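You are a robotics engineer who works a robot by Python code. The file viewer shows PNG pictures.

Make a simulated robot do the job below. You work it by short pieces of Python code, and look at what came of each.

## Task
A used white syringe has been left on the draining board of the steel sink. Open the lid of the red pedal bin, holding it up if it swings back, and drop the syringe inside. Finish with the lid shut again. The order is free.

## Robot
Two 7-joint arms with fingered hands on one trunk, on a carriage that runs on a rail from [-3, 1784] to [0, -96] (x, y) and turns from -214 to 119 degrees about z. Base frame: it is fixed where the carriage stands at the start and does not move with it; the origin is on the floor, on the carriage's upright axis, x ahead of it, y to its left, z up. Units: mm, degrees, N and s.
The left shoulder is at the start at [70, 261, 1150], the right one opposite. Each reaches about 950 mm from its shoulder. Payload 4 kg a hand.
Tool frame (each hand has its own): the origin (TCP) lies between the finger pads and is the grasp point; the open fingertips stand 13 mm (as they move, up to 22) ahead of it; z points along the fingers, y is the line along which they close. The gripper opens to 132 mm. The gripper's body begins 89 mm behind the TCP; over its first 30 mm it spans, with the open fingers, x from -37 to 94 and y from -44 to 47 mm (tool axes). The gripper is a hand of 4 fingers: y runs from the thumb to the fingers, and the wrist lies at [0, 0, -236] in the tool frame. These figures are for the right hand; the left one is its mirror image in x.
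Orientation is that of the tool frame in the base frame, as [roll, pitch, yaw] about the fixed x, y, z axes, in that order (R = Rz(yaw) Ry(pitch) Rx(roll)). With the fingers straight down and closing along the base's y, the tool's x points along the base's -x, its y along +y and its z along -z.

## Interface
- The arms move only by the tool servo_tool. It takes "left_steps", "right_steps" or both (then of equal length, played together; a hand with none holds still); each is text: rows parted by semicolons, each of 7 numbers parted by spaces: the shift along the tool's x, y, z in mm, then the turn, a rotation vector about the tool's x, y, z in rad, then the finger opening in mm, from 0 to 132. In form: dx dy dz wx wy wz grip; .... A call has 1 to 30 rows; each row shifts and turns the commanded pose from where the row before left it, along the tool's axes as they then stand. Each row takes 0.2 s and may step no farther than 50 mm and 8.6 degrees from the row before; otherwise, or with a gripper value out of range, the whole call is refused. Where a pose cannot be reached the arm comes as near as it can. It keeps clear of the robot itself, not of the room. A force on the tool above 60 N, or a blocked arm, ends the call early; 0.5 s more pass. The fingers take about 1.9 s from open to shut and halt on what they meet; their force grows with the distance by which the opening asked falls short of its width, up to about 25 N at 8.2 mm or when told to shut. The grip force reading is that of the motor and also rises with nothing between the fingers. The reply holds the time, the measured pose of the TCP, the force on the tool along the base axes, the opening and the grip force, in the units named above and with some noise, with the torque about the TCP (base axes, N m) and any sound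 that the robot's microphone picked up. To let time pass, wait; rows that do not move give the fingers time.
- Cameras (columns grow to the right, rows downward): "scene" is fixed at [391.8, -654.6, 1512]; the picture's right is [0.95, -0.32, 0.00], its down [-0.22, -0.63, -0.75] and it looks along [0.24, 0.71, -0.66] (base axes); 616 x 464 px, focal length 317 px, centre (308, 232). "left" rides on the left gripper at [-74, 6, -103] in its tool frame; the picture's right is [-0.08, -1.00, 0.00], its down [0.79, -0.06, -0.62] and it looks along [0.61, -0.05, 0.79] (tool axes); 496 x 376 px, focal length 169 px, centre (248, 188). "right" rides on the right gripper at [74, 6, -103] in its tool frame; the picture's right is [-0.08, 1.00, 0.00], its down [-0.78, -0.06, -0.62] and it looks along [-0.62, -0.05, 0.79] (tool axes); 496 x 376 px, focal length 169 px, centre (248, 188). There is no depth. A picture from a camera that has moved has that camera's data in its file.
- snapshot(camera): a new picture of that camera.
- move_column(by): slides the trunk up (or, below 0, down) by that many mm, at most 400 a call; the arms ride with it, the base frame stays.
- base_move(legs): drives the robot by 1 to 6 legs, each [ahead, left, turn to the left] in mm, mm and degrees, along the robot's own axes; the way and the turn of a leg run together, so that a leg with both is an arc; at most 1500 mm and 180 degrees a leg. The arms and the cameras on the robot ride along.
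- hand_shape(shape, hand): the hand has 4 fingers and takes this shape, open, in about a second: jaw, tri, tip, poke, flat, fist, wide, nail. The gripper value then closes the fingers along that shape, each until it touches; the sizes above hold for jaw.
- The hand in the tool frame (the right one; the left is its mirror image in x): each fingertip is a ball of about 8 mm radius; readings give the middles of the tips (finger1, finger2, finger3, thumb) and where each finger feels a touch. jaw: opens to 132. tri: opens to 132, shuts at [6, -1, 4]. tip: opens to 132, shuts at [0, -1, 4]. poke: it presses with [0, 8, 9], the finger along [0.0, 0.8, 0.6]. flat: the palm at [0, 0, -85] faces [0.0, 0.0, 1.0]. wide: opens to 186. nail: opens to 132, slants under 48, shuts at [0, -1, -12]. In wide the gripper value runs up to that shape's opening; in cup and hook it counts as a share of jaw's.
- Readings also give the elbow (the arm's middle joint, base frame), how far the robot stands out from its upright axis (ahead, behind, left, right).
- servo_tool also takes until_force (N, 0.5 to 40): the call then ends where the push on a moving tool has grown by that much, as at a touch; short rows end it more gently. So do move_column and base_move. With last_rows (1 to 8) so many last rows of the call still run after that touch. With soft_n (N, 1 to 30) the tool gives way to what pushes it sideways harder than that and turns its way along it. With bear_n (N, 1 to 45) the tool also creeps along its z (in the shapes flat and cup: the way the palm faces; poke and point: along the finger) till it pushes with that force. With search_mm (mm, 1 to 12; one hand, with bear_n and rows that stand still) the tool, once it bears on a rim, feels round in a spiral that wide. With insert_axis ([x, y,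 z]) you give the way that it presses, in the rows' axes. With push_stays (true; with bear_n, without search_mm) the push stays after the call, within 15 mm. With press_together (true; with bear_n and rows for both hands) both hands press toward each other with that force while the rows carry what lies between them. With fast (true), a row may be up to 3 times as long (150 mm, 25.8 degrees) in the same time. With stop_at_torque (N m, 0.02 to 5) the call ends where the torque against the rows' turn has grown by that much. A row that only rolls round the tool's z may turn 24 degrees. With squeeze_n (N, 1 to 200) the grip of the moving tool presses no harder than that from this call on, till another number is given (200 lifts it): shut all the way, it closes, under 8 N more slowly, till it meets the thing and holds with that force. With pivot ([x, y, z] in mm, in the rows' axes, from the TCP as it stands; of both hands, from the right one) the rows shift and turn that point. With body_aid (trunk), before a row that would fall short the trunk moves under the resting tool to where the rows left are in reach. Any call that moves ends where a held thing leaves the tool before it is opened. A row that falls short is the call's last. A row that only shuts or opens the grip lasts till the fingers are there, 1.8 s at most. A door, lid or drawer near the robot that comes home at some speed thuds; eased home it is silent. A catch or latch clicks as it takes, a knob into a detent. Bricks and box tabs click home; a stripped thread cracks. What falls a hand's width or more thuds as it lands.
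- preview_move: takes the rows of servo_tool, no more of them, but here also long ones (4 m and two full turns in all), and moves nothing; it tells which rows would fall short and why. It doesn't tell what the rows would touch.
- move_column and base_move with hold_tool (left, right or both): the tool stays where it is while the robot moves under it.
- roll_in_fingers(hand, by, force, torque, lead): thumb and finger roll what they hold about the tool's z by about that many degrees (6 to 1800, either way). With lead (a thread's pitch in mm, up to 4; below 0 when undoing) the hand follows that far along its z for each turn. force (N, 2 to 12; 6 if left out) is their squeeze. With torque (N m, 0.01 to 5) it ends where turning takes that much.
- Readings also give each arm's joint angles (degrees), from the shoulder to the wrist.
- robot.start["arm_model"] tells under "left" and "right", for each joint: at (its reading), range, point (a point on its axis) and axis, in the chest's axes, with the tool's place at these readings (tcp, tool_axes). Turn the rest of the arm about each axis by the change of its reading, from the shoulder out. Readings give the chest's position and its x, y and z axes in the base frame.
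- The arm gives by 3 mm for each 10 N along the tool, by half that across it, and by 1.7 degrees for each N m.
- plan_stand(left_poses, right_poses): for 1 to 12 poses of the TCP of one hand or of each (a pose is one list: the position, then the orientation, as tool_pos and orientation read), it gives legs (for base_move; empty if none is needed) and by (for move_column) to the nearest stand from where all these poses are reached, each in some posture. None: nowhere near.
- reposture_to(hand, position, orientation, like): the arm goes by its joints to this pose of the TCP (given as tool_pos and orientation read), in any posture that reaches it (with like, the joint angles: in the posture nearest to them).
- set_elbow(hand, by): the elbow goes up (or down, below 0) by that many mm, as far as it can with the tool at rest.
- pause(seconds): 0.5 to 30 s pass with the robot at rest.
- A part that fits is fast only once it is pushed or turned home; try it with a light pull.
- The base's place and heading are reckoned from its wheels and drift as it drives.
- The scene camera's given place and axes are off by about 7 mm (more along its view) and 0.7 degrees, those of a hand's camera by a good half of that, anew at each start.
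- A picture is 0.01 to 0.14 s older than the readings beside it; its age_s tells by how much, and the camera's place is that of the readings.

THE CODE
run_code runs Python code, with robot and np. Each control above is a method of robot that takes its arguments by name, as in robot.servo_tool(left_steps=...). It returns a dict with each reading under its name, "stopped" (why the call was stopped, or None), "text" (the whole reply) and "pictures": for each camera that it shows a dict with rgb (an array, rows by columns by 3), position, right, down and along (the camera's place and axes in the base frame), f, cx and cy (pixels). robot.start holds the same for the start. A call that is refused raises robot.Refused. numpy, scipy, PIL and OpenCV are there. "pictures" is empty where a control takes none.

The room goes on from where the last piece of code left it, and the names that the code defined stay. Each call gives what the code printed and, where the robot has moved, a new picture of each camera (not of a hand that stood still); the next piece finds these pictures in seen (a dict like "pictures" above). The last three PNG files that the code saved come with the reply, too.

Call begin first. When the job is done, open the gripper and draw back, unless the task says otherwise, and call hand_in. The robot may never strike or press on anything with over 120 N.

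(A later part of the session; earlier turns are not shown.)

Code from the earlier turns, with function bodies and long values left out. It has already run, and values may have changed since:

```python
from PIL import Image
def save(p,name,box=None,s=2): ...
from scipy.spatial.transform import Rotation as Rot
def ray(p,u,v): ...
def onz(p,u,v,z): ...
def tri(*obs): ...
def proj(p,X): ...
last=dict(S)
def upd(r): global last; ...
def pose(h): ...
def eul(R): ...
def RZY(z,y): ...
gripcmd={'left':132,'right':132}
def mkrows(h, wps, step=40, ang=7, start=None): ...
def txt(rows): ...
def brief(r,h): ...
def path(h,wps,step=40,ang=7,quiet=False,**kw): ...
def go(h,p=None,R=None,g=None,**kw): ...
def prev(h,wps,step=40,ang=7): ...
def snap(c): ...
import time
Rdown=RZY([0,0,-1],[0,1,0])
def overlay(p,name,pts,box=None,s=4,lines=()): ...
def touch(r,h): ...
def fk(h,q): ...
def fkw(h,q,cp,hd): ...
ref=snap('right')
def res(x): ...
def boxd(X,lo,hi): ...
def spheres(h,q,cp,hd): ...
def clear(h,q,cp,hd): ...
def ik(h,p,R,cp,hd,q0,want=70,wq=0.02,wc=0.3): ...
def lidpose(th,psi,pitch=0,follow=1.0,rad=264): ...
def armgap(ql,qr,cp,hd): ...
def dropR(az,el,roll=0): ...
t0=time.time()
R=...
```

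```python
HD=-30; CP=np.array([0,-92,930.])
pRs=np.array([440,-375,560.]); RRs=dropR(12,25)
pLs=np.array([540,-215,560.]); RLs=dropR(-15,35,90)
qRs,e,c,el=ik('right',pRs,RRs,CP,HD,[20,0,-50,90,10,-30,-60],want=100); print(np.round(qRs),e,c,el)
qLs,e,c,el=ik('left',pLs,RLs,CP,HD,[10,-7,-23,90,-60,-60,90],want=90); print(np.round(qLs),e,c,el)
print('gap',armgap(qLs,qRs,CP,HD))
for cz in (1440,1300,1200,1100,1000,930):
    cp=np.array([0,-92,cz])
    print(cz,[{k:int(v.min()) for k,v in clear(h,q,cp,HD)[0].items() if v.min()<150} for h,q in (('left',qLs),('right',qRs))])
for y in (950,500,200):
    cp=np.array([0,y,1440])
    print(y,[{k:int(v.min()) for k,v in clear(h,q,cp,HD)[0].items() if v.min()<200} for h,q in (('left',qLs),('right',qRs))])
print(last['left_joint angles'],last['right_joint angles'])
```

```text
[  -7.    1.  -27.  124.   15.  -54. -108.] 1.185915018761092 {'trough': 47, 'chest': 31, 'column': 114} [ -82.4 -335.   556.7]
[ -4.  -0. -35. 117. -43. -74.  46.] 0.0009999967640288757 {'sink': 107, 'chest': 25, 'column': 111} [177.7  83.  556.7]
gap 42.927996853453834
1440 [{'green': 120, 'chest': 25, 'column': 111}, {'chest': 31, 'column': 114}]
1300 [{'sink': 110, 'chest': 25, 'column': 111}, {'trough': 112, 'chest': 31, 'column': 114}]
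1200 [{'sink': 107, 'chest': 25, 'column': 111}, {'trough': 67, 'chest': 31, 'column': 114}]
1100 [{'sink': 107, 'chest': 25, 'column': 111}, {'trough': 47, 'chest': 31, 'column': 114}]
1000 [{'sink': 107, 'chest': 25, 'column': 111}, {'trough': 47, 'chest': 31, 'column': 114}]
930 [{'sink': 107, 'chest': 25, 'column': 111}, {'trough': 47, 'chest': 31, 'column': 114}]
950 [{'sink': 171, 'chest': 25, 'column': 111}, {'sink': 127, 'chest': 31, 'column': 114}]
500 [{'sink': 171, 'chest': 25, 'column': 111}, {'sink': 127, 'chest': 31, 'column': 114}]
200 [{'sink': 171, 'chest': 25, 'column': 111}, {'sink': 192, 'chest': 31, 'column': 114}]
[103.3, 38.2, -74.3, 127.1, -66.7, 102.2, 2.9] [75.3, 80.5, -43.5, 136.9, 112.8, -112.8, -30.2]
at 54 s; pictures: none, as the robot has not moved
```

```python
pRs=np.array([445,-355,535.]); RRs=dropR(2,25)
qRs,e,c,el=ik('right',pRs,RRs,CP,HD,[0,0,-30,110,10,-50,-90],want=100); print(np.round(qRs),e,c,el,'gap',armgap(qLs,qRs,CP,HD))
r=upd(robot.move_column(by=285)); print(r['stopped'],r['chest position']); touch(r,'right')
r=upd(robot.base_move(legs=[[0,0,-30-last['robot x, y, heading'][2]]])); print(r['stopped'],r['robot x, y, heading'],r['chest position']); touch(r,'right'); brief(r,'right');brief(r,'left')
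```

```text
[-10.  -0. -35. 117.  -7. -44. -89.] 0.00046639014829999735 {'trough': 103, 'chest': 24, 'column': 97} [ -94.4 -315.7  558.8] gap -7.940447420239138
None [-1.5, 950.9, 1438.0]
   w 12.1 gf 10.3 tips [[22.6, 12.2, 4.9], [0.4, 12.5, 5.3], [-22.8, 12.2, 4.7], [0.0, -16.1, 3.3]] touch [[22.4, 5.7, 7.5], [0.3, 5.6, 7.4], [-22.5, 6.2, 6.7], [-0.3, -10.0, 5.9]]
None [-1.1, 947.2, -28.9] [-2.3, 950.1, 1439.7]
   w 12.1 gf 9.7 tips [[22.6, 12.2, 4.9], [0.4, 12.5, 5.3], [-22.8, 12.2, 4.7], [0.0, -16.1, 3.3]] touch [[22.8, 5.8, 6.8], [-0.1, 6.3, 6.2], [-22.9, 5.7, 6.5], [-0.2, -10.8, 4.7]]
right t 62.4 stopped None pos [138.5, 402.8, 1344.6] ori [179.7, 0.2, 151.7] F [-0.5, 0.5, 0.5] w 12.1 gf 9.7 elb [-165.7, 329.5, 1437.3] J [74.8, 80.5, -43.1, 136.8, 112.8, -112.9, -30.3]
left t 62.4 stopped None pos [348.7, 927.9, 1363.2] ori [179.9, 0.1, 151.3] F [0.7, 0.7, 0.4] w 132.0 gf 0.0 elb [549.5, 1182.8, 1517.2] J [103.4, 38.2, -74.3, 127.0, -66.7, 102.2, 2.9]
at 62 s; pictures: scene, right, left
```

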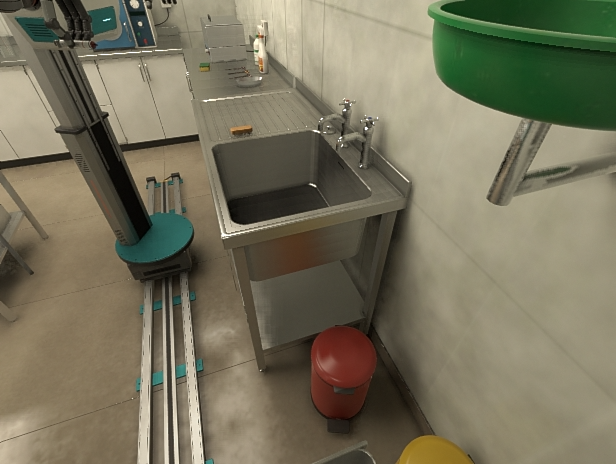

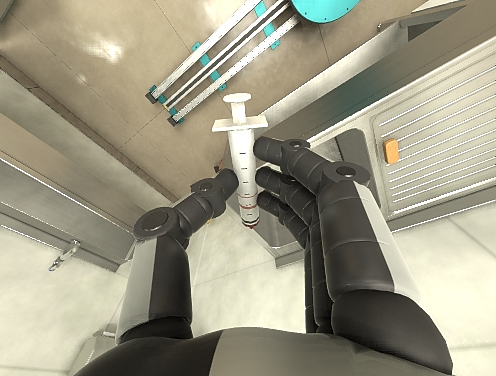

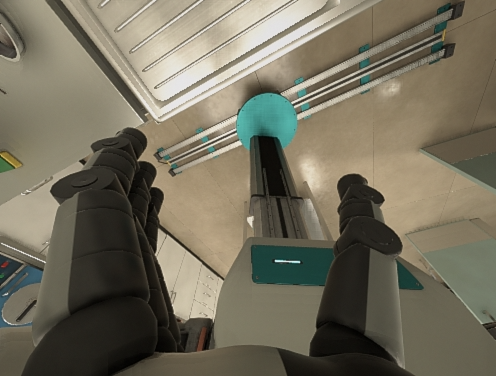

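```python
pRs=np.array([385,-375,500.]); RRs=dropR(0,28)
qRs,e,c,el=ik('right',pRs,RRs,CP,HD,[-10,0,-30,110,10,-50,-90],want=90); print(np.round(qRs),e,c,el)
pLs=np.array([545,-190,600.]); RLs=dropR(-15,33,90)
qLs,e,c,el=ik('left',pLs,RLs,CP,HD,[10,-7,-23,90,-60,-60,90],want=90); print(np.round(qLs),e,c,el)
print('gap',armgap(qLs,qRs,CP,HD))
q0,e,c,el=ik('left',lidpose(0,0)[0],RLs,CP,HD,[20,-7,-23,60,-60,-40,90],want=90); print(np.round(q0),e,c,el,'gap',armgap(q0,qRs,CP,HD))
def here(): return np.array(last['chest position']),last['robot x, y, heading'][2]
def repost(h,q):
    cp,hd=here(); P,t,Rm=fkw(h,q,cp,hd)
    # check the joint-space way
    q1=np.array(last[h+'_joint angles'])
    m=min(min(v.min() for k,v in clear(h,q1+(q-q1)*s,cp,hd)[0].items() if k not in('chest','column')) for s in np.linspace(0,1,12))
    print('way clearance',m,'target',t)
    if m<50: return
    r=upd(robot.reposture_to(hand=h,position=[float(x) for x in t],orientation=eul(Rot.from_matrix(Rm)),like=[float(x) for x in q])); brief(r,h); return r
r=repost('right',qRs); touch(last,'right')
```

```text
[-19.   1. -30. 121.  -4. -42. -95.] 0.00031019580089423226 {'trough': 92, 'chest': 29, 'column': 84} [-149.2 -295.4  569.2]
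[ -4.   3. -35. 124. -41. -79.  43.] 0.0010771655538904588 {'sink': 89, 'chest': 36, 'column': 131} [192.1  97.4 556.1]
gap 64.62419946016595
[  8.  -7. -19.  65. -59. -37.  70.] 0.11537036385328898 {'sink': 81, 'chest': 2, 'column': 134} [235.5   8.7 569.9] gap 117.07429716973473
way clearance 117.37610537250592 target [ 388.1  674.5 1009.7]
right t 66.0 stopped None pos [388.6, 674.7, 1008.7] ori [-179.7, 61.7, -178.5] F [-0.3, 0.0, 0.9] w 11.9 gf 9.3 elb [-148.9, 728.1, 1076.7] J [-18.4, 3.4, -31.7, 120.8, -6.6, -41.6, -90.6]
   w 11.9 gf 9.3 tips [[22.6, 12.2, 4.9], [0.4, 12.5, 5.3], [-22.8, 12.2, 4.7], [0.0, -16.1, 3.3]] touch [[22.2, 5.3, 6.4], [0.3, 6.0, 6.7], [-22.0, 6.0, 6.7], [0.5, -8.6, 5.1]]
at 66 s; pictures: scene, right
```

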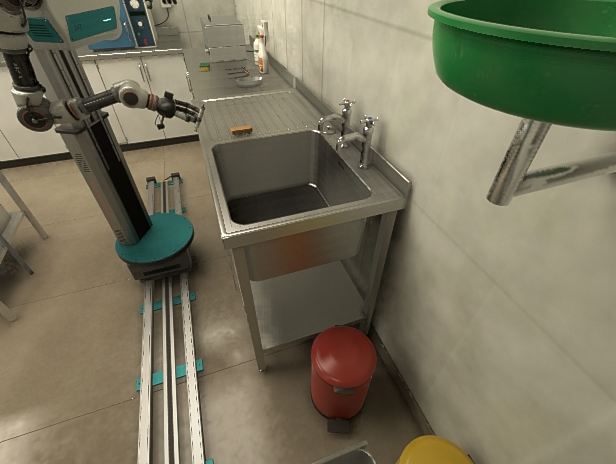

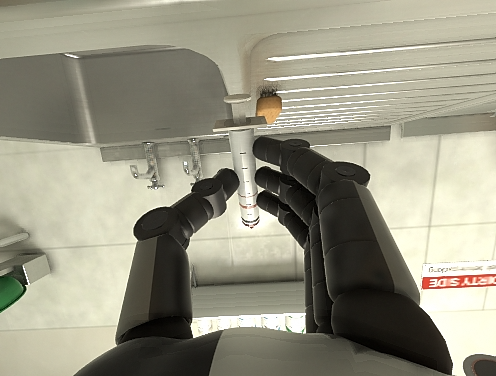

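```python
r=repost('left',qLs)
if r:
    r=upd(robot.hand_shape(shape='poke',hand='left')); brief(r,'left'); touch(r,'left'); touch(r,'right')
    save(snap('left'),'a.png',None,2.5); save(snap('scene'),'b.png',(0,0,320,200),4)
```

```text
way clearance 128.06240262807557 target [ 545.   863.  1109.1]
left t 70.2 stopped None pos [545.3, 863.5, 1109.6] ori [123.2, 0.1, 76.0] F [0.1, 0.2, -0.6] w 132.0 gf 0.2 elb [341.7, 1222.3, 1108.7] J [14.5, 26.4, -59.2, 126.1, -29.3, -94.6, 71.1]
left t 71.8 stopped None pos [545.4, 863.6, 1109.6] ori [123.1, -0.1, 76.1] F [0.0, 0.0, 0.1] w 0.0 gf 0.0 elb [341.9, 1220.7, 1108.5] J [14.6, 26.3, -59.3, 126.0, -29.3, -94.7, 71.0]
   w 0.0 gf 0.0 tips [[-23.1, 10.5, -31.9], [0.3, 11.2, -31.5], [23.1, 9.5, -32.0], [0.3, 4.0, 3.5]] touch None
   w 11.7 gf 10.0 tips [[22.6, 12.2, 4.9], [0.4, 12.5, 5.3], [-22.8, 12.2, 4.7], [0.0, -16.1, 3.3]] touch [[22.7, 5.6, 7.4], [-0.1, 5.7, 7.5], [-23.5, 6.9, 6.3], [-0.4, -9.1, 5.2]]
at 72 s; pictures: scene, left, a.png, b.png
```

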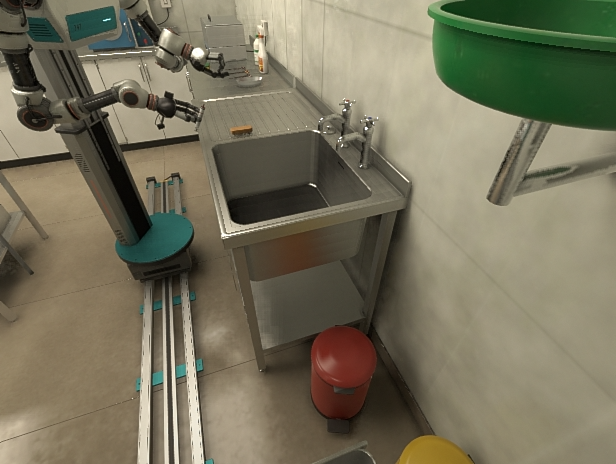

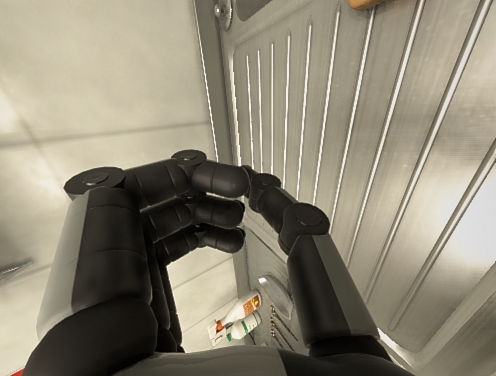

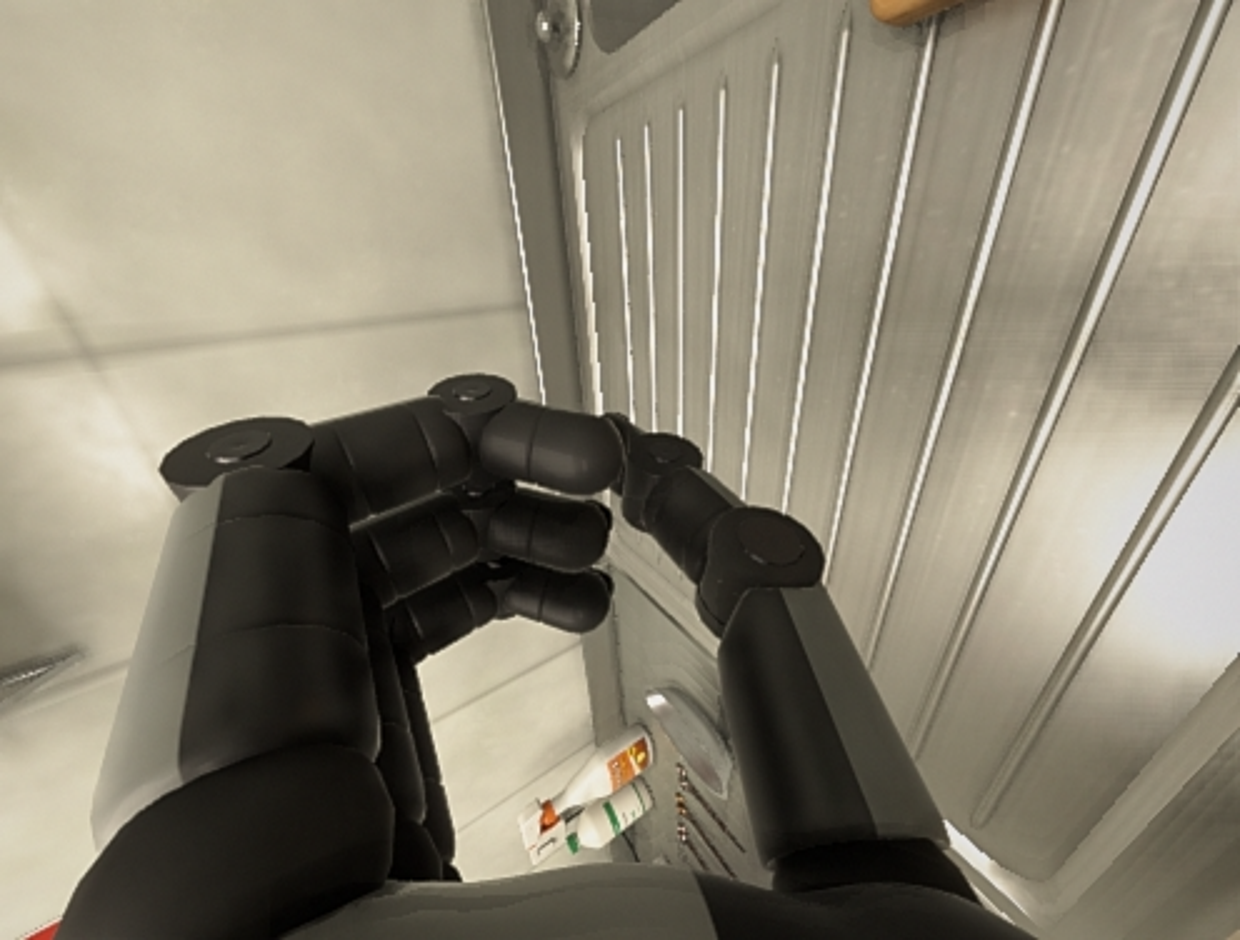

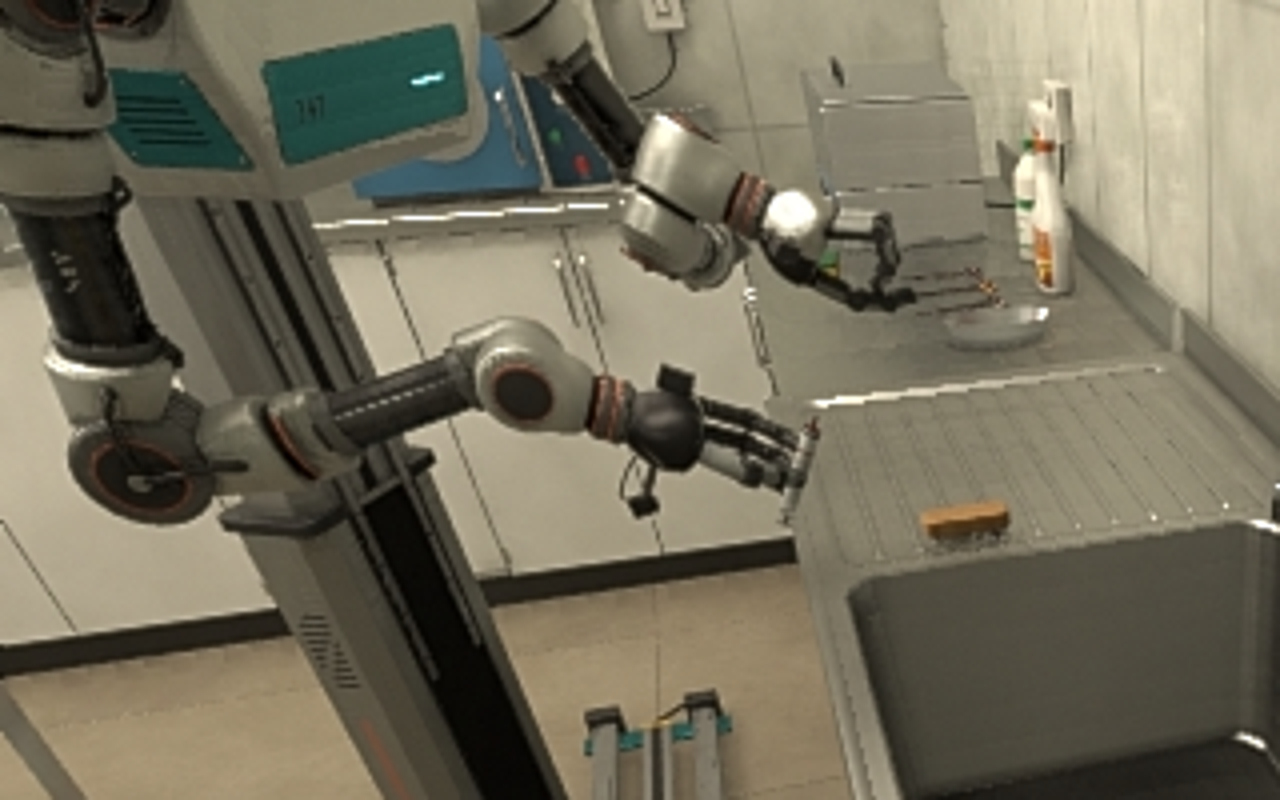

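```python
r=upd(robot.set_elbow(hand='left',by=-70)); brief(r,'left'); touch(r,'right')
now=snap('right')
im=np.hstack([ref['rgb'][80:240,190:300],now['rgb'][80:240,190:300]])
Image.fromarray(im.astype(np.uint8)).resize((220*7,160*7),Image.BICUBIC).save('a.png')
```

```text
left t 72.7 stopped None pos [544.9, 863.2, 1109.4] ori [123.3, -0.2, 76.1] F [0.1, -0.2, 0.1] w 0.0 gf 0.0 elb [250.5, 1180.9, 1072.2] J [2.8, 13.4, -44.1, 124.8, -36.5, -86.3, 54.3]
    ['left hand out of reach, approached as far as the arm can: row 1']
   w 11.7 gf 10.2 tips [[22.6, 12.2, 4.9], [0.4, 12.5, 5.3], [-22.8, 12.2, 4.7], [0.0, -16.1, 3.3]] touch [[23.0, 5.8, 7.2], [-0.7, 6.3, 7.3], [-22.7, 6.7, 7.4], [0.4, -8.9, 5.1]]
at 73 s; pictures: scene, a.png
```

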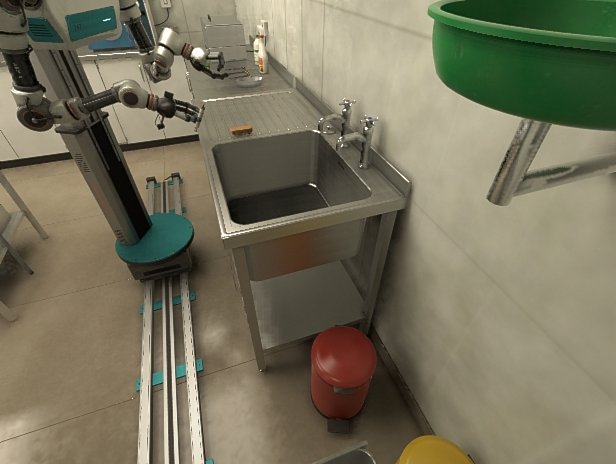

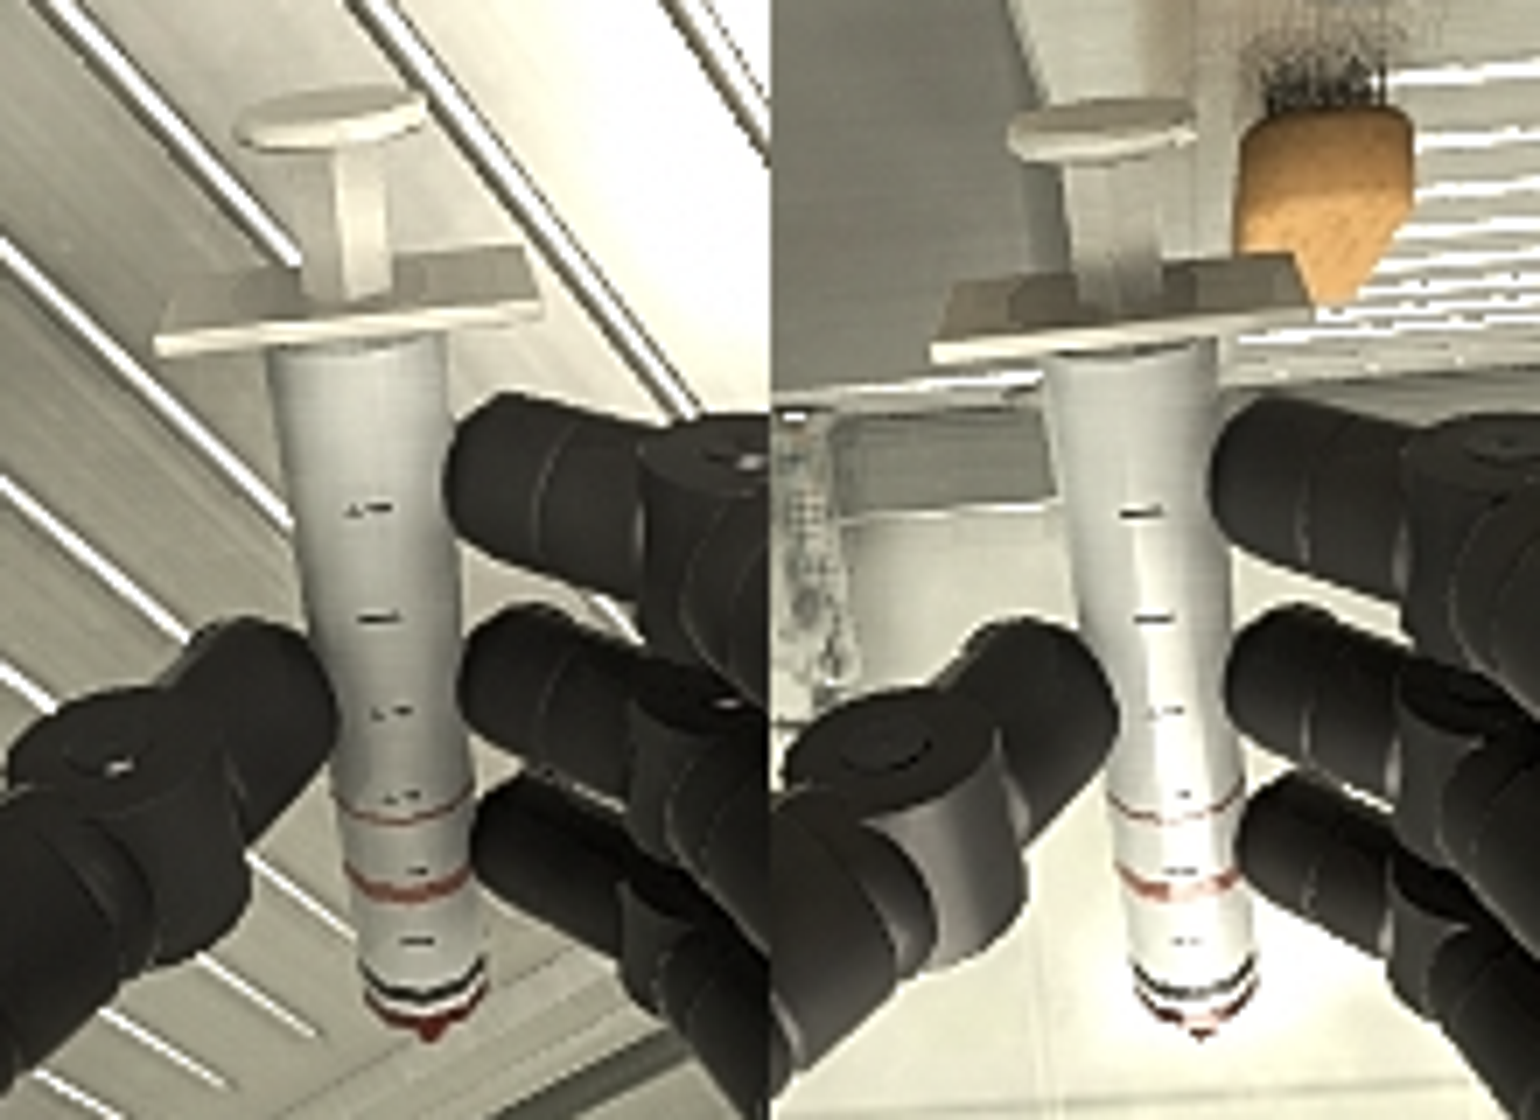

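```python
def railmove(y,**kw):
    x0,y0,hd=last['robot x, y, heading']; d=y-y0; a=np.radians(hd)
    r=upd(robot.base_move(legs=[[float(d*np.sin(a)),float(d*np.cos(a)),0]],**kw)); print('base',r['stopped'],r['robot x, y, heading'],r['chest position']); return r
gripcmd['left']=0
r=railmove(1190)
p,R=pose('left'); go('left',p+[30,50,30])
prev('right',[([440,840,1010],dropR(0,60),None),([500,830,980],Rdown,None),([500,830,915],Rdown,None)])
```

```text
base None [-0.7, 1189.9, -28.6] [-1.6, 1186.7, 1438.2]
left t 75.6 stopped None pos [575.2, 1155.2, 1138.1] ori [123.0, -0.1, 76.2] F [-0.7, -0.5, 0.1] w 0.0 gf 0.1 elb [271.5, 1458.2, 1084.4] J [2.6, 19.5, -37.5, 132.1, -28.9, -87.6, 50.6]
    ["left joints allow a turn about the tool's z of: [310.0, -70.0]"]
every row is in reach
right fingertips at the last pose, as now bent (base frame): [[477.0, 843.0, 910.0], [500.0, 843.0, 910.0], [523.0, 843.0, 910.0], [500.0, 815.0, 912.0]]
at 76 s; pictures: scene, right, left
```

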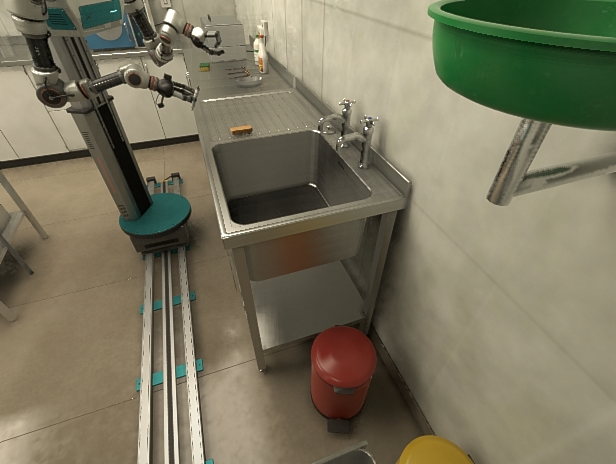

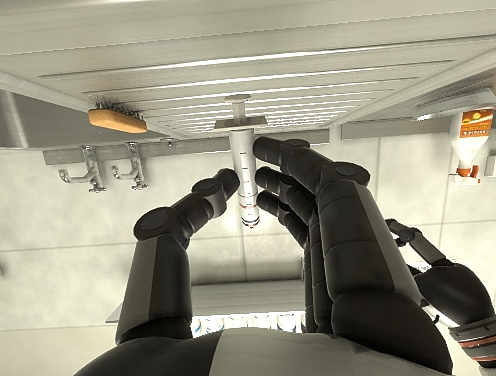

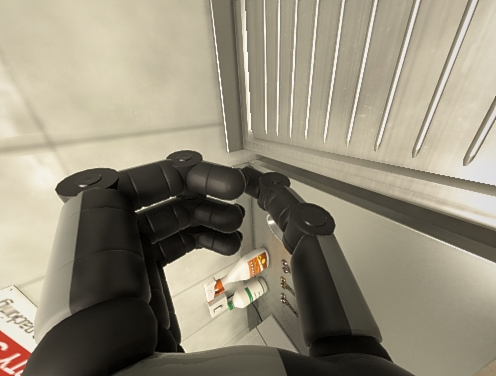

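```python
r=path('right',[([450,880,1010],dropR(0,60),None),([520,860,950],Rdown,None)],step=25,ang=5); touch(r,'right')
rcA=snap('right')
p,R=pose('right')
overlay(rcA,'a.png',[],None,3,lines=[[[x,p[1]+60,897],[x,p[1]+90,897]] for x in range(440,620,20)]+[[[x,p[1]-90,897],[x,p[1]-60,897]] for x in (460,520,580)])
```

```text
right t 79.0 stopped None pos [517.3, 860.6, 949.8] ori [179.9, -0.1, 179.8] F [-0.7, 0.8, 0.5] w 11.7 gf 10.4 elb [179.9, 895.6, 1161.9] J [35.7, -11.4, -32.5, 63.9, 10.4, -99.9, -83.7]
    ["right joints allow a turn about the tool's z of: [10.0, -110.0]"]
   w 11.7 gf 10.4 tips [[22.6, 12.2, 4.9], [0.4, 12.5, 5.3], [-22.8, 12.2, 4.7], [0.0, -16.1, 3.3]] touch [[21.7, 5.9, 6.6], [-0.6, 6.4, 6.4], [-23.3, 5.9, 6.4], [-0.7, -8.4, 4.8]]
at 79 s; pictures: scene, right, a.png
```

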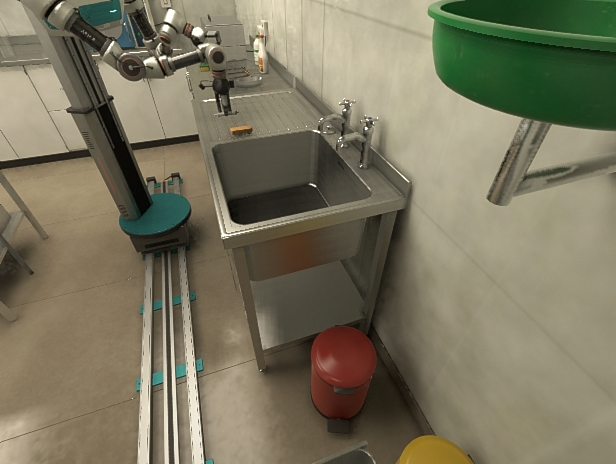

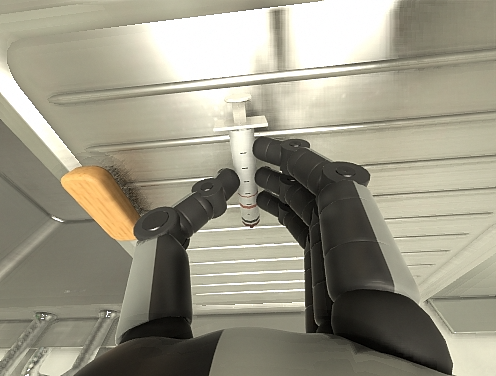

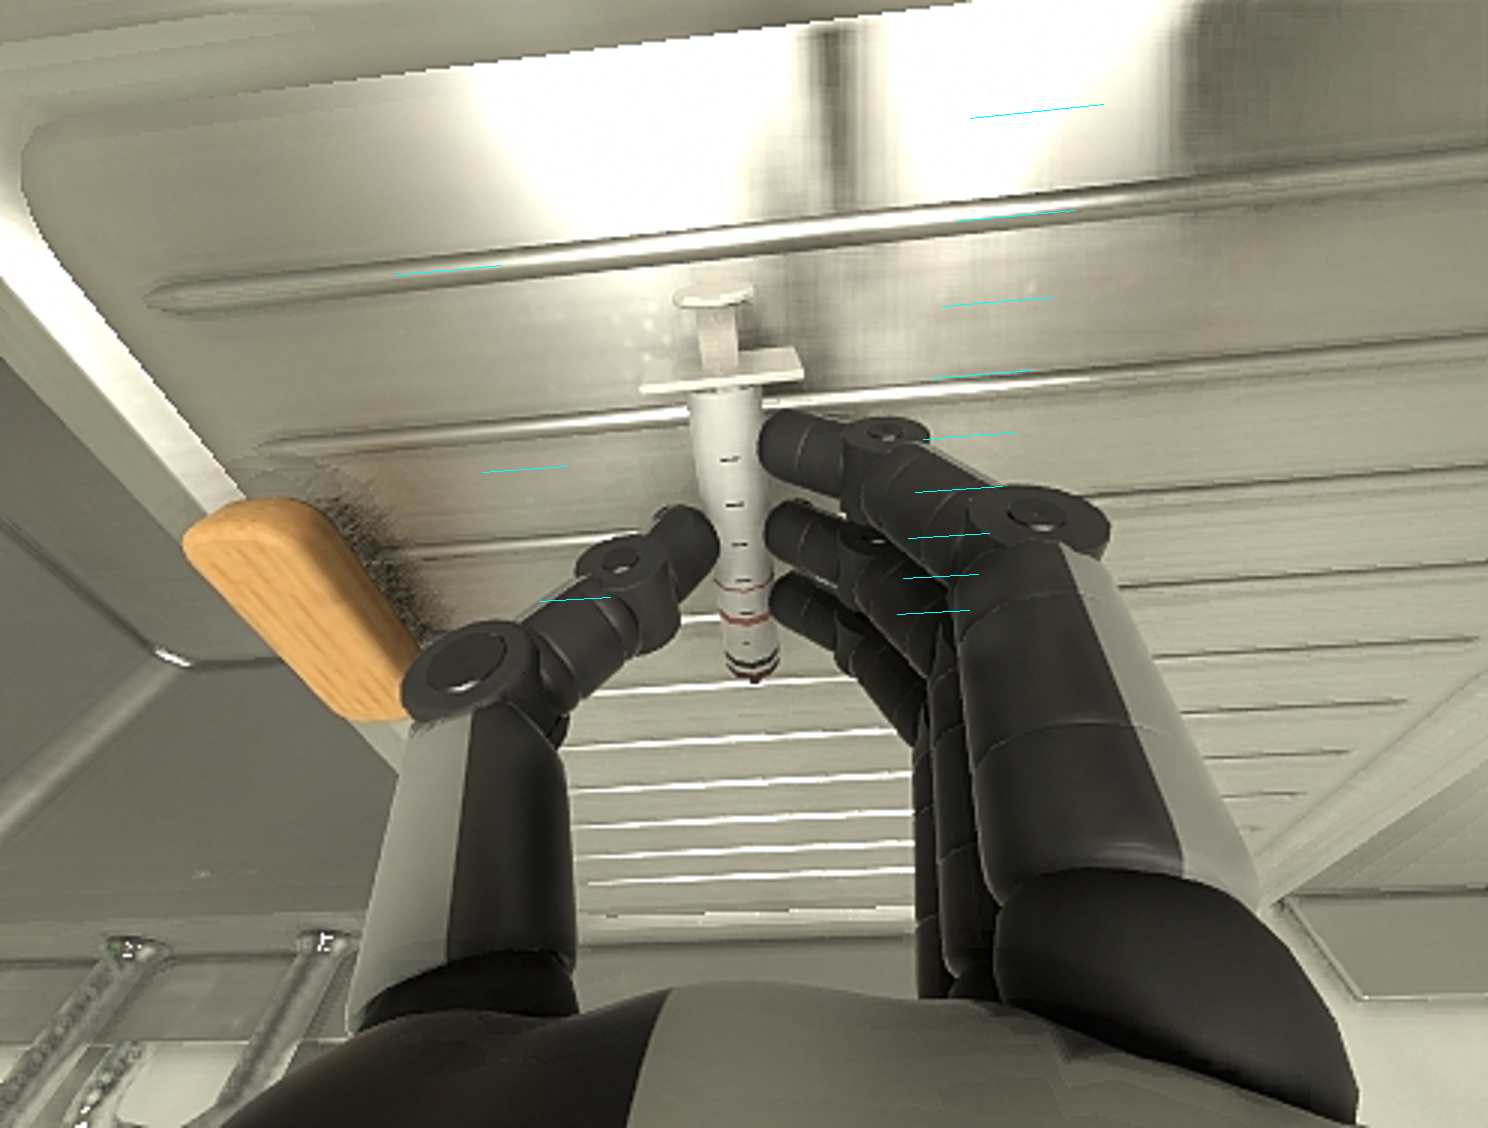

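```python
r=go('right',[513,860,926],Rdown,step=10)
r=go('right',[513,860,906],Rdown,step=1.5,until_force=2); touch(r,'right')
save(snap('right'),'a.png',(130,60,370,260),5)
```

```text
right t 80.1 stopped None pos [515.2, 859.8, 926.3] ori [180.0, 0.0, -179.7] F [-0.1, -0.4, 0.0] w 11.7 gf 9.8 elb [179.2, 893.9, 1156.2] J [34.8, -10.9, -33.3, 61.5, 10.6, -96.4, -84.2]
    ["right joints allow a turn about the tool's z of: [10.0, -110.0]"]
right t 82.9 stopped stopped in row 12 (right hand): the force on the tool changed by as much as was asked; the commanded pose now lies on the row's line, as far along as the tool got pos [513.1, 861.3, 913.0] ori [180.0, 0.0, -179.7] F [0.4, -0.5, 0.0] w 11.7 gf 10.1 elb [177.2, 897.1, 1158.0] J [34.6, -10.9, -33.7, 59.6, 10.8, -94.3, -84.3]
    ["right joints allow a turn about the tool's z of: [20.0, -110.0]", "stopped in row 12 (right hand): the force on the tool changed by as much as was asked; the commanded pose now lies on the row's line, as far along as the tool got"]
   w 11.7 gf 10.1 tips [[22.6, 12.2, 4.9], [0.4, 12.5, 5.3], [-22.8, 12.2, 4.7], [0.0, -16.1, 3.3]] touch [[22.9, 5.4, 6.8], [-0.5, 6.2, 7.3], [-23.3, 5.4, 7.1], [-0.1, -9.4, 3.7]]
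at 83 s; pictures: scene, right, a.png
```

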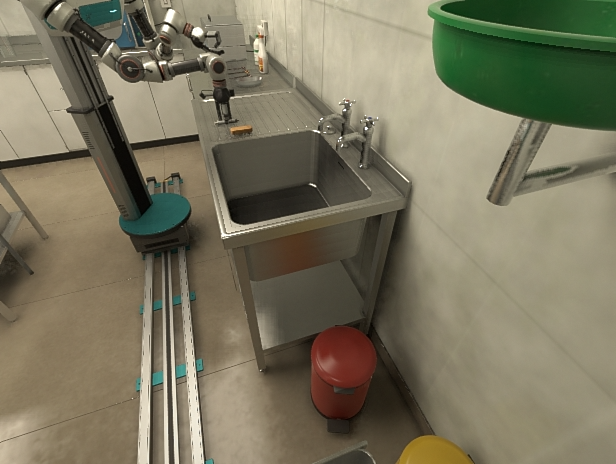

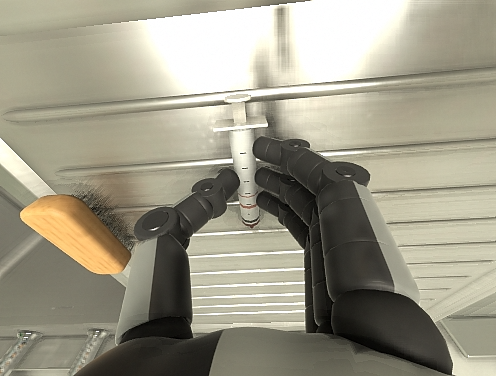

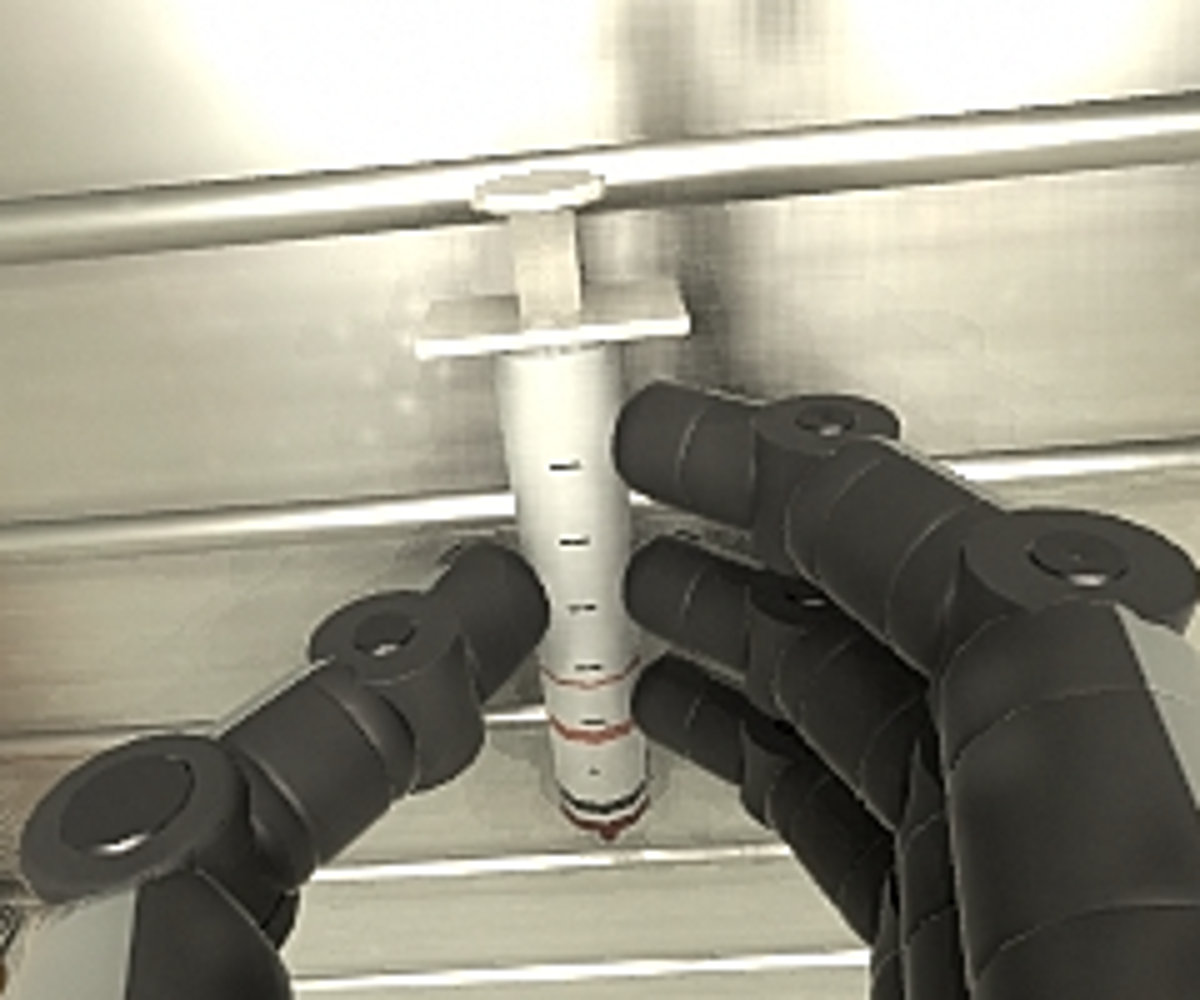

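```python
r=upd(robot.servo_tool(right_steps='0 0 0 0 0 0 22; 0 0 0 0 0 0 22')); gripcmd['right']=22; touch(r,'right')
a=snap('right')
r=upd(robot.servo_tool(right_steps='; '.join(['0 0 1 0 0 0 22']*7),until_force=2)); brief(r,'right'); touch(r,'right')
b=snap('right')
im=np.hstack([a['rgb'][80:240,180:310],b['rgb'][80:240,180:310]])
Image.fromarray(im.astype(np.uint8)).resize((260*6,160*6),Image.BICUBIC).save('a.png')
```

```text
w 21.8 gf 0.0 tips [[23.1, 19.3, 5.1], [0.0, 19.4, 5.5], [-22.4, 18.5, 4.8], [-0.1, -20.0, 4.2]] touch None
right t 85.8 stopped stopped in row 5 (right hand): the force on the tool changed by as much as was asked; the commanded pose now lies on the row's line, as far along as the tool got pos [513.4, 858.4, 910.3] ori [180.0, 0.0, -179.7] F [-0.3, 1.3, 0.3] w 21.8 gf 0.1 elb [177.2, 897.1, 1158.0] J [34.6, -10.9, -33.8, 59.0, 10.8, -93.7, -84.3]
    ["right joints allow a turn about the tool's z of: [20.0, -110.0]", "stopped in row 5 (right hand): the force on the tool changed by as much as was asked; the commanded pose now lies on the row's line, as far along as the tool got"]
   w 21.8 gf 0.1 tips [[23.1, 19.3, 5.1], [0.0, 19.4, 5.5], [-22.4, 18.5, 4.8], [-0.1, -20.1, 3.6]] touch None
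at 86 s; pictures: scene, right, a.png
```

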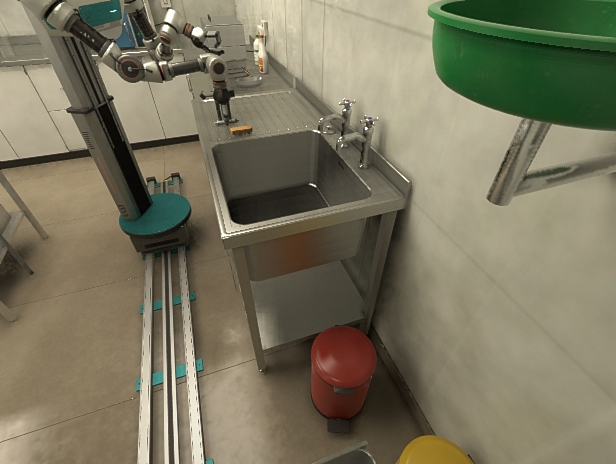

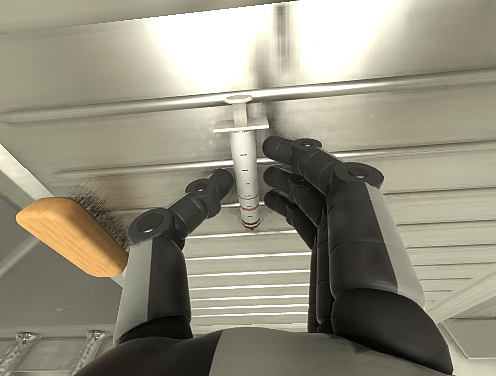

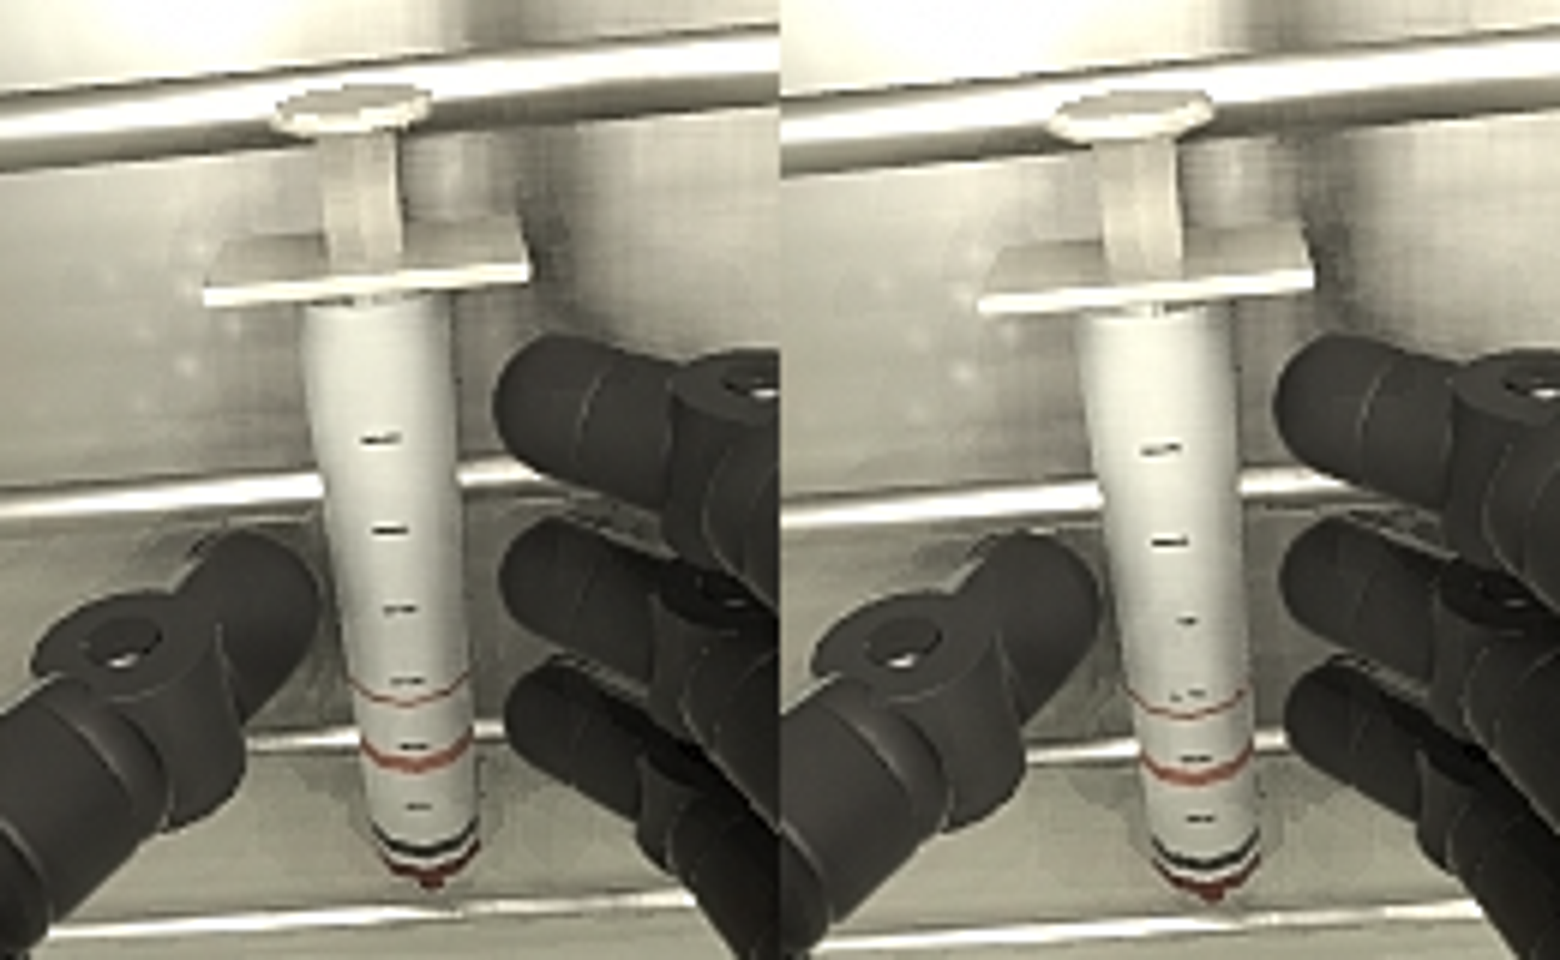

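```python
r=upd(robot.servo_tool(right_steps='; '.join(['0 0 0.8 0 0 0 22']*4),until_force=3.5)); brief(r,'right'); touch(r,'right')
b=snap('right')
r=upd(robot.pause(seconds=0.6)); brief(r,'right')
im=np.hstack([a['rgb'][80:240,180:310],b['rgb'][80:240,180:310]])
Image.fromarray(im.astype(np.uint8)).resize((260*6,160*6),Image.BICUBIC).save('a.png')
```

```text
right t 87.1 stopped stopped in row 4 (right hand): the force on the tool changed by as much as was asked; the commanded pose now lies on the row's line, as far along as the tool got pos [513.4, 858.3, 910.2] ori [-179.9, 0.0, -179.9] F [0.3, 0.2, 0.6] w 23.0 gf 0.0 elb [178.2, 894.7, 1157.1] J [34.6, -10.9, -33.8, 59.1, 10.7, -93.7, -84.0]
    ["right joints allow a turn about the tool's z of: [20.0, -110.0]", "stopped in row 4 (right hand): the force on the tool changed by as much as was asked; the commanded pose now lies on the row's line, as far along as the tool got"]
   w 23.0 gf 0.0 tips [[23.1, 19.3, 5.1], [0.0, 19.4, 5.5], [-22.4, 18.5, 4.8], [-0.1, -20.9, 3.2]] touch None
right t 87.7 stopped None pos [513.5, 858.3, 910.2] ori [-179.9, 0.0, -179.9] F [0.8, -1.2, 0.4] w 23.0 gf 0.0 elb [178.2, 894.7, 1157.1] J [34.6, -10.9, -33.8, 59.1, 10.7, -93.6, -84.0]
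at 88 s; pictures: scene, a.png
```

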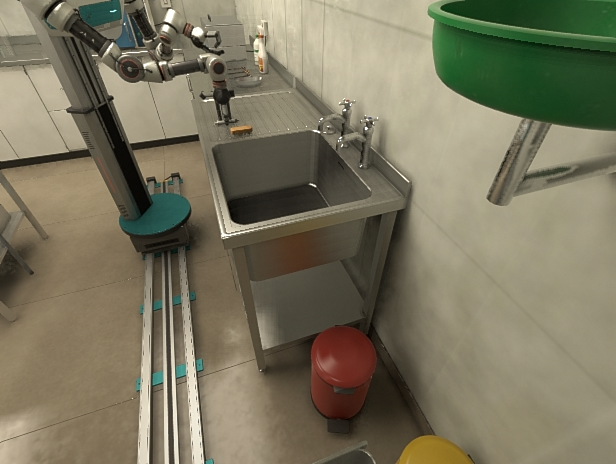

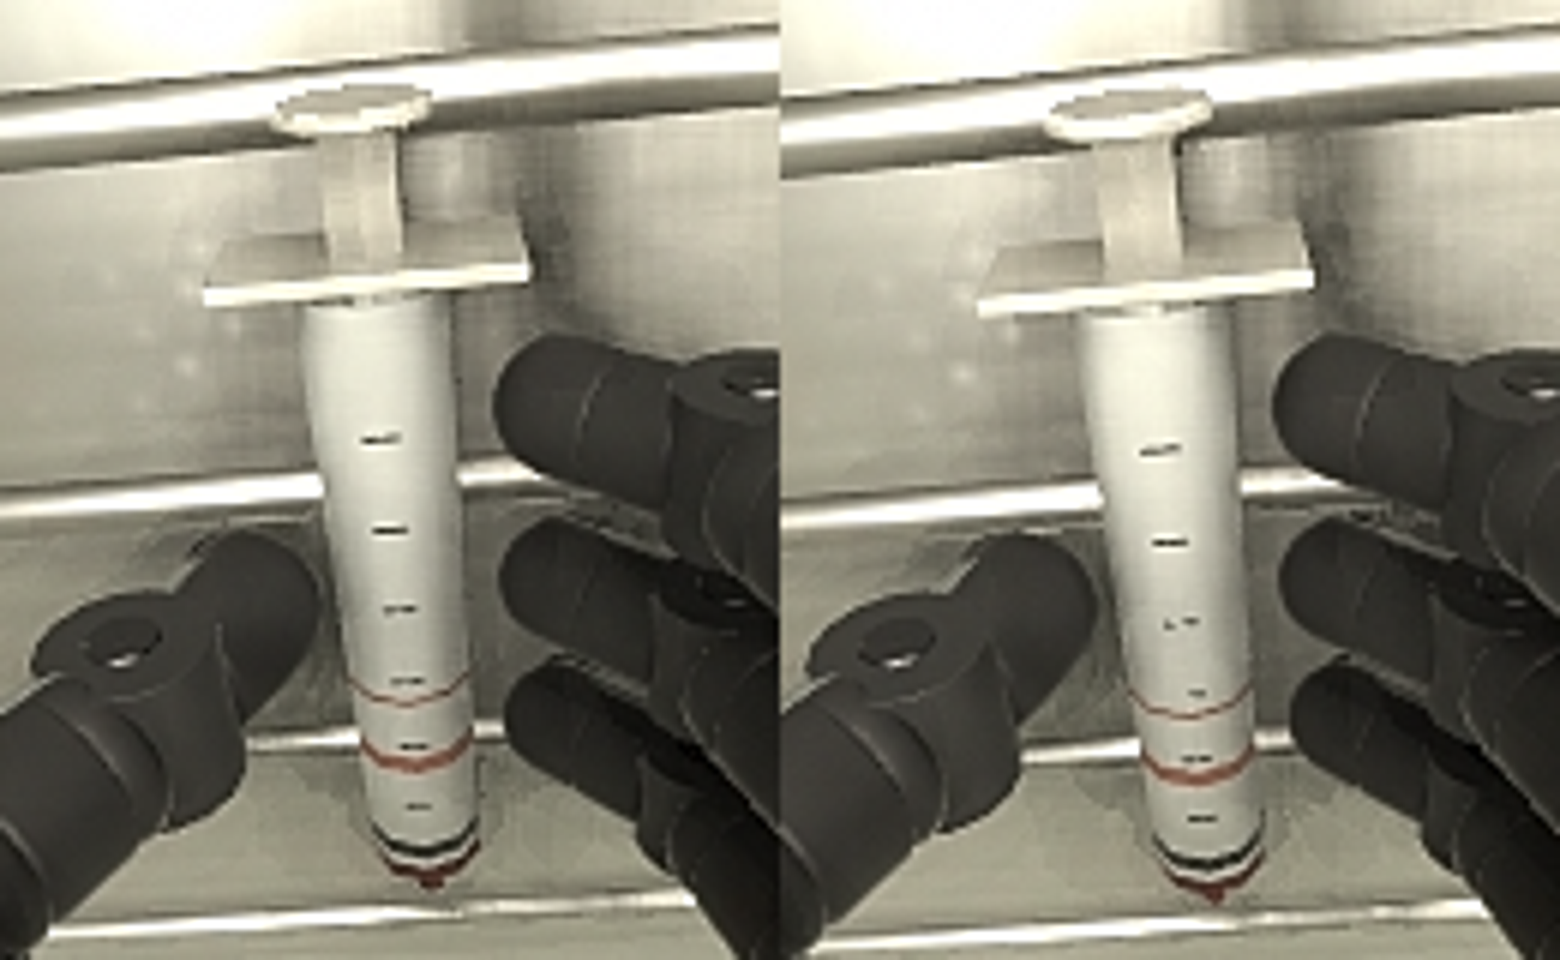

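```python
r=upd(robot.servo_tool(right_steps='0 0 0 0 0 0 0; 0 0 0 0 0 0 0; 0 0 0 0 0 0 0',squeeze_n=8)); gripcmd['right']=0; brief(r,'right'); touch(r,'right')
r=upd(robot.servo_tool(right_steps='0 0 -5 0 0 0 0; 0 0 -8 0 0 0 0; 0 0 -8 0 0 0 0; 0 0 0 0 0 0 0')); brief(r,'right'); touch(r,'right')
r=upd(robot.pause(seconds=2)); touch(r,'right')
ref2=snap('right')
im=np.hstack([ref['rgb'][80:240,180:310],ref2['rgb'][80:240,180:310]])
Image.fromarray(im.astype(np.uint8)).resize((260*6,160*6),Image.BICUBIC).save('a.png')
```

```text
right t 88.8 stopped None pos [513.6, 858.2, 910.1] ori [-179.9, 0.0, -179.9] F [-0.7, 0.0, 0.8] w 14.7 gf 7.7 elb [178.2, 894.7, 1157.1] J [34.6, -10.9, -33.8, 59.1, 10.7, -93.6, -84.0]
    ["right joints allow a turn about the tool's z of: [20.0, -110.0]"]
   w 14.7 gf 7.7 tips [[22.3, 14.1, 4.1], [-0.1, 14.2, 4.1], [-23.2, 13.8, 5.1], [0.2, -16.8, 3.1]] touch [[22.8, 7.4, 6.5], [-0.2, 7.2, 6.4], [-22.5, 7.8, 5.4], [-0.2, -9.0, 5.0]]
right t 90.0 stopped None pos [513.9, 860.9, 930.5] ori [-179.9, 0.0, -179.9] F [1.0, -0.5, -0.5] w 14.4 gf 7.9 elb [178.2, 894.7, 1157.1] J [34.5, -10.8, -33.3, 62.9, 10.4, -97.4, -83.8]
    ["right joints allow a turn about the tool's z of: [10.0, -110.0]"]
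   w 14.4 gf 7.9 tips [[22.3, 14.1, 4.1], [-0.1, 14.2, 4.1], [-23.2, 13.8, 5.1], [0.2, -16.8, 3.1]] touch [[22.9, 6.9, 6.3], [-0.5, 8.4, 5.6], [-23.3, 7.6, 7.4], [-0.1, -8.7, 4.4]]
   w 14.1 gf 8.4 tips [[22.3, 14.1, 4.1], [0.3, 13.1, 5.0], [-23.2, 13.8, 5.1], [-0.2, -16.6, 3.0]] touch [[23.0, 7.0, 6.4], [-0.4, 6.7, 5.3], [-22.8, 7.0, 7.2], [0.2, -10.3, 6.4]]
at 92 s; pictures: scene, right, a.png
```

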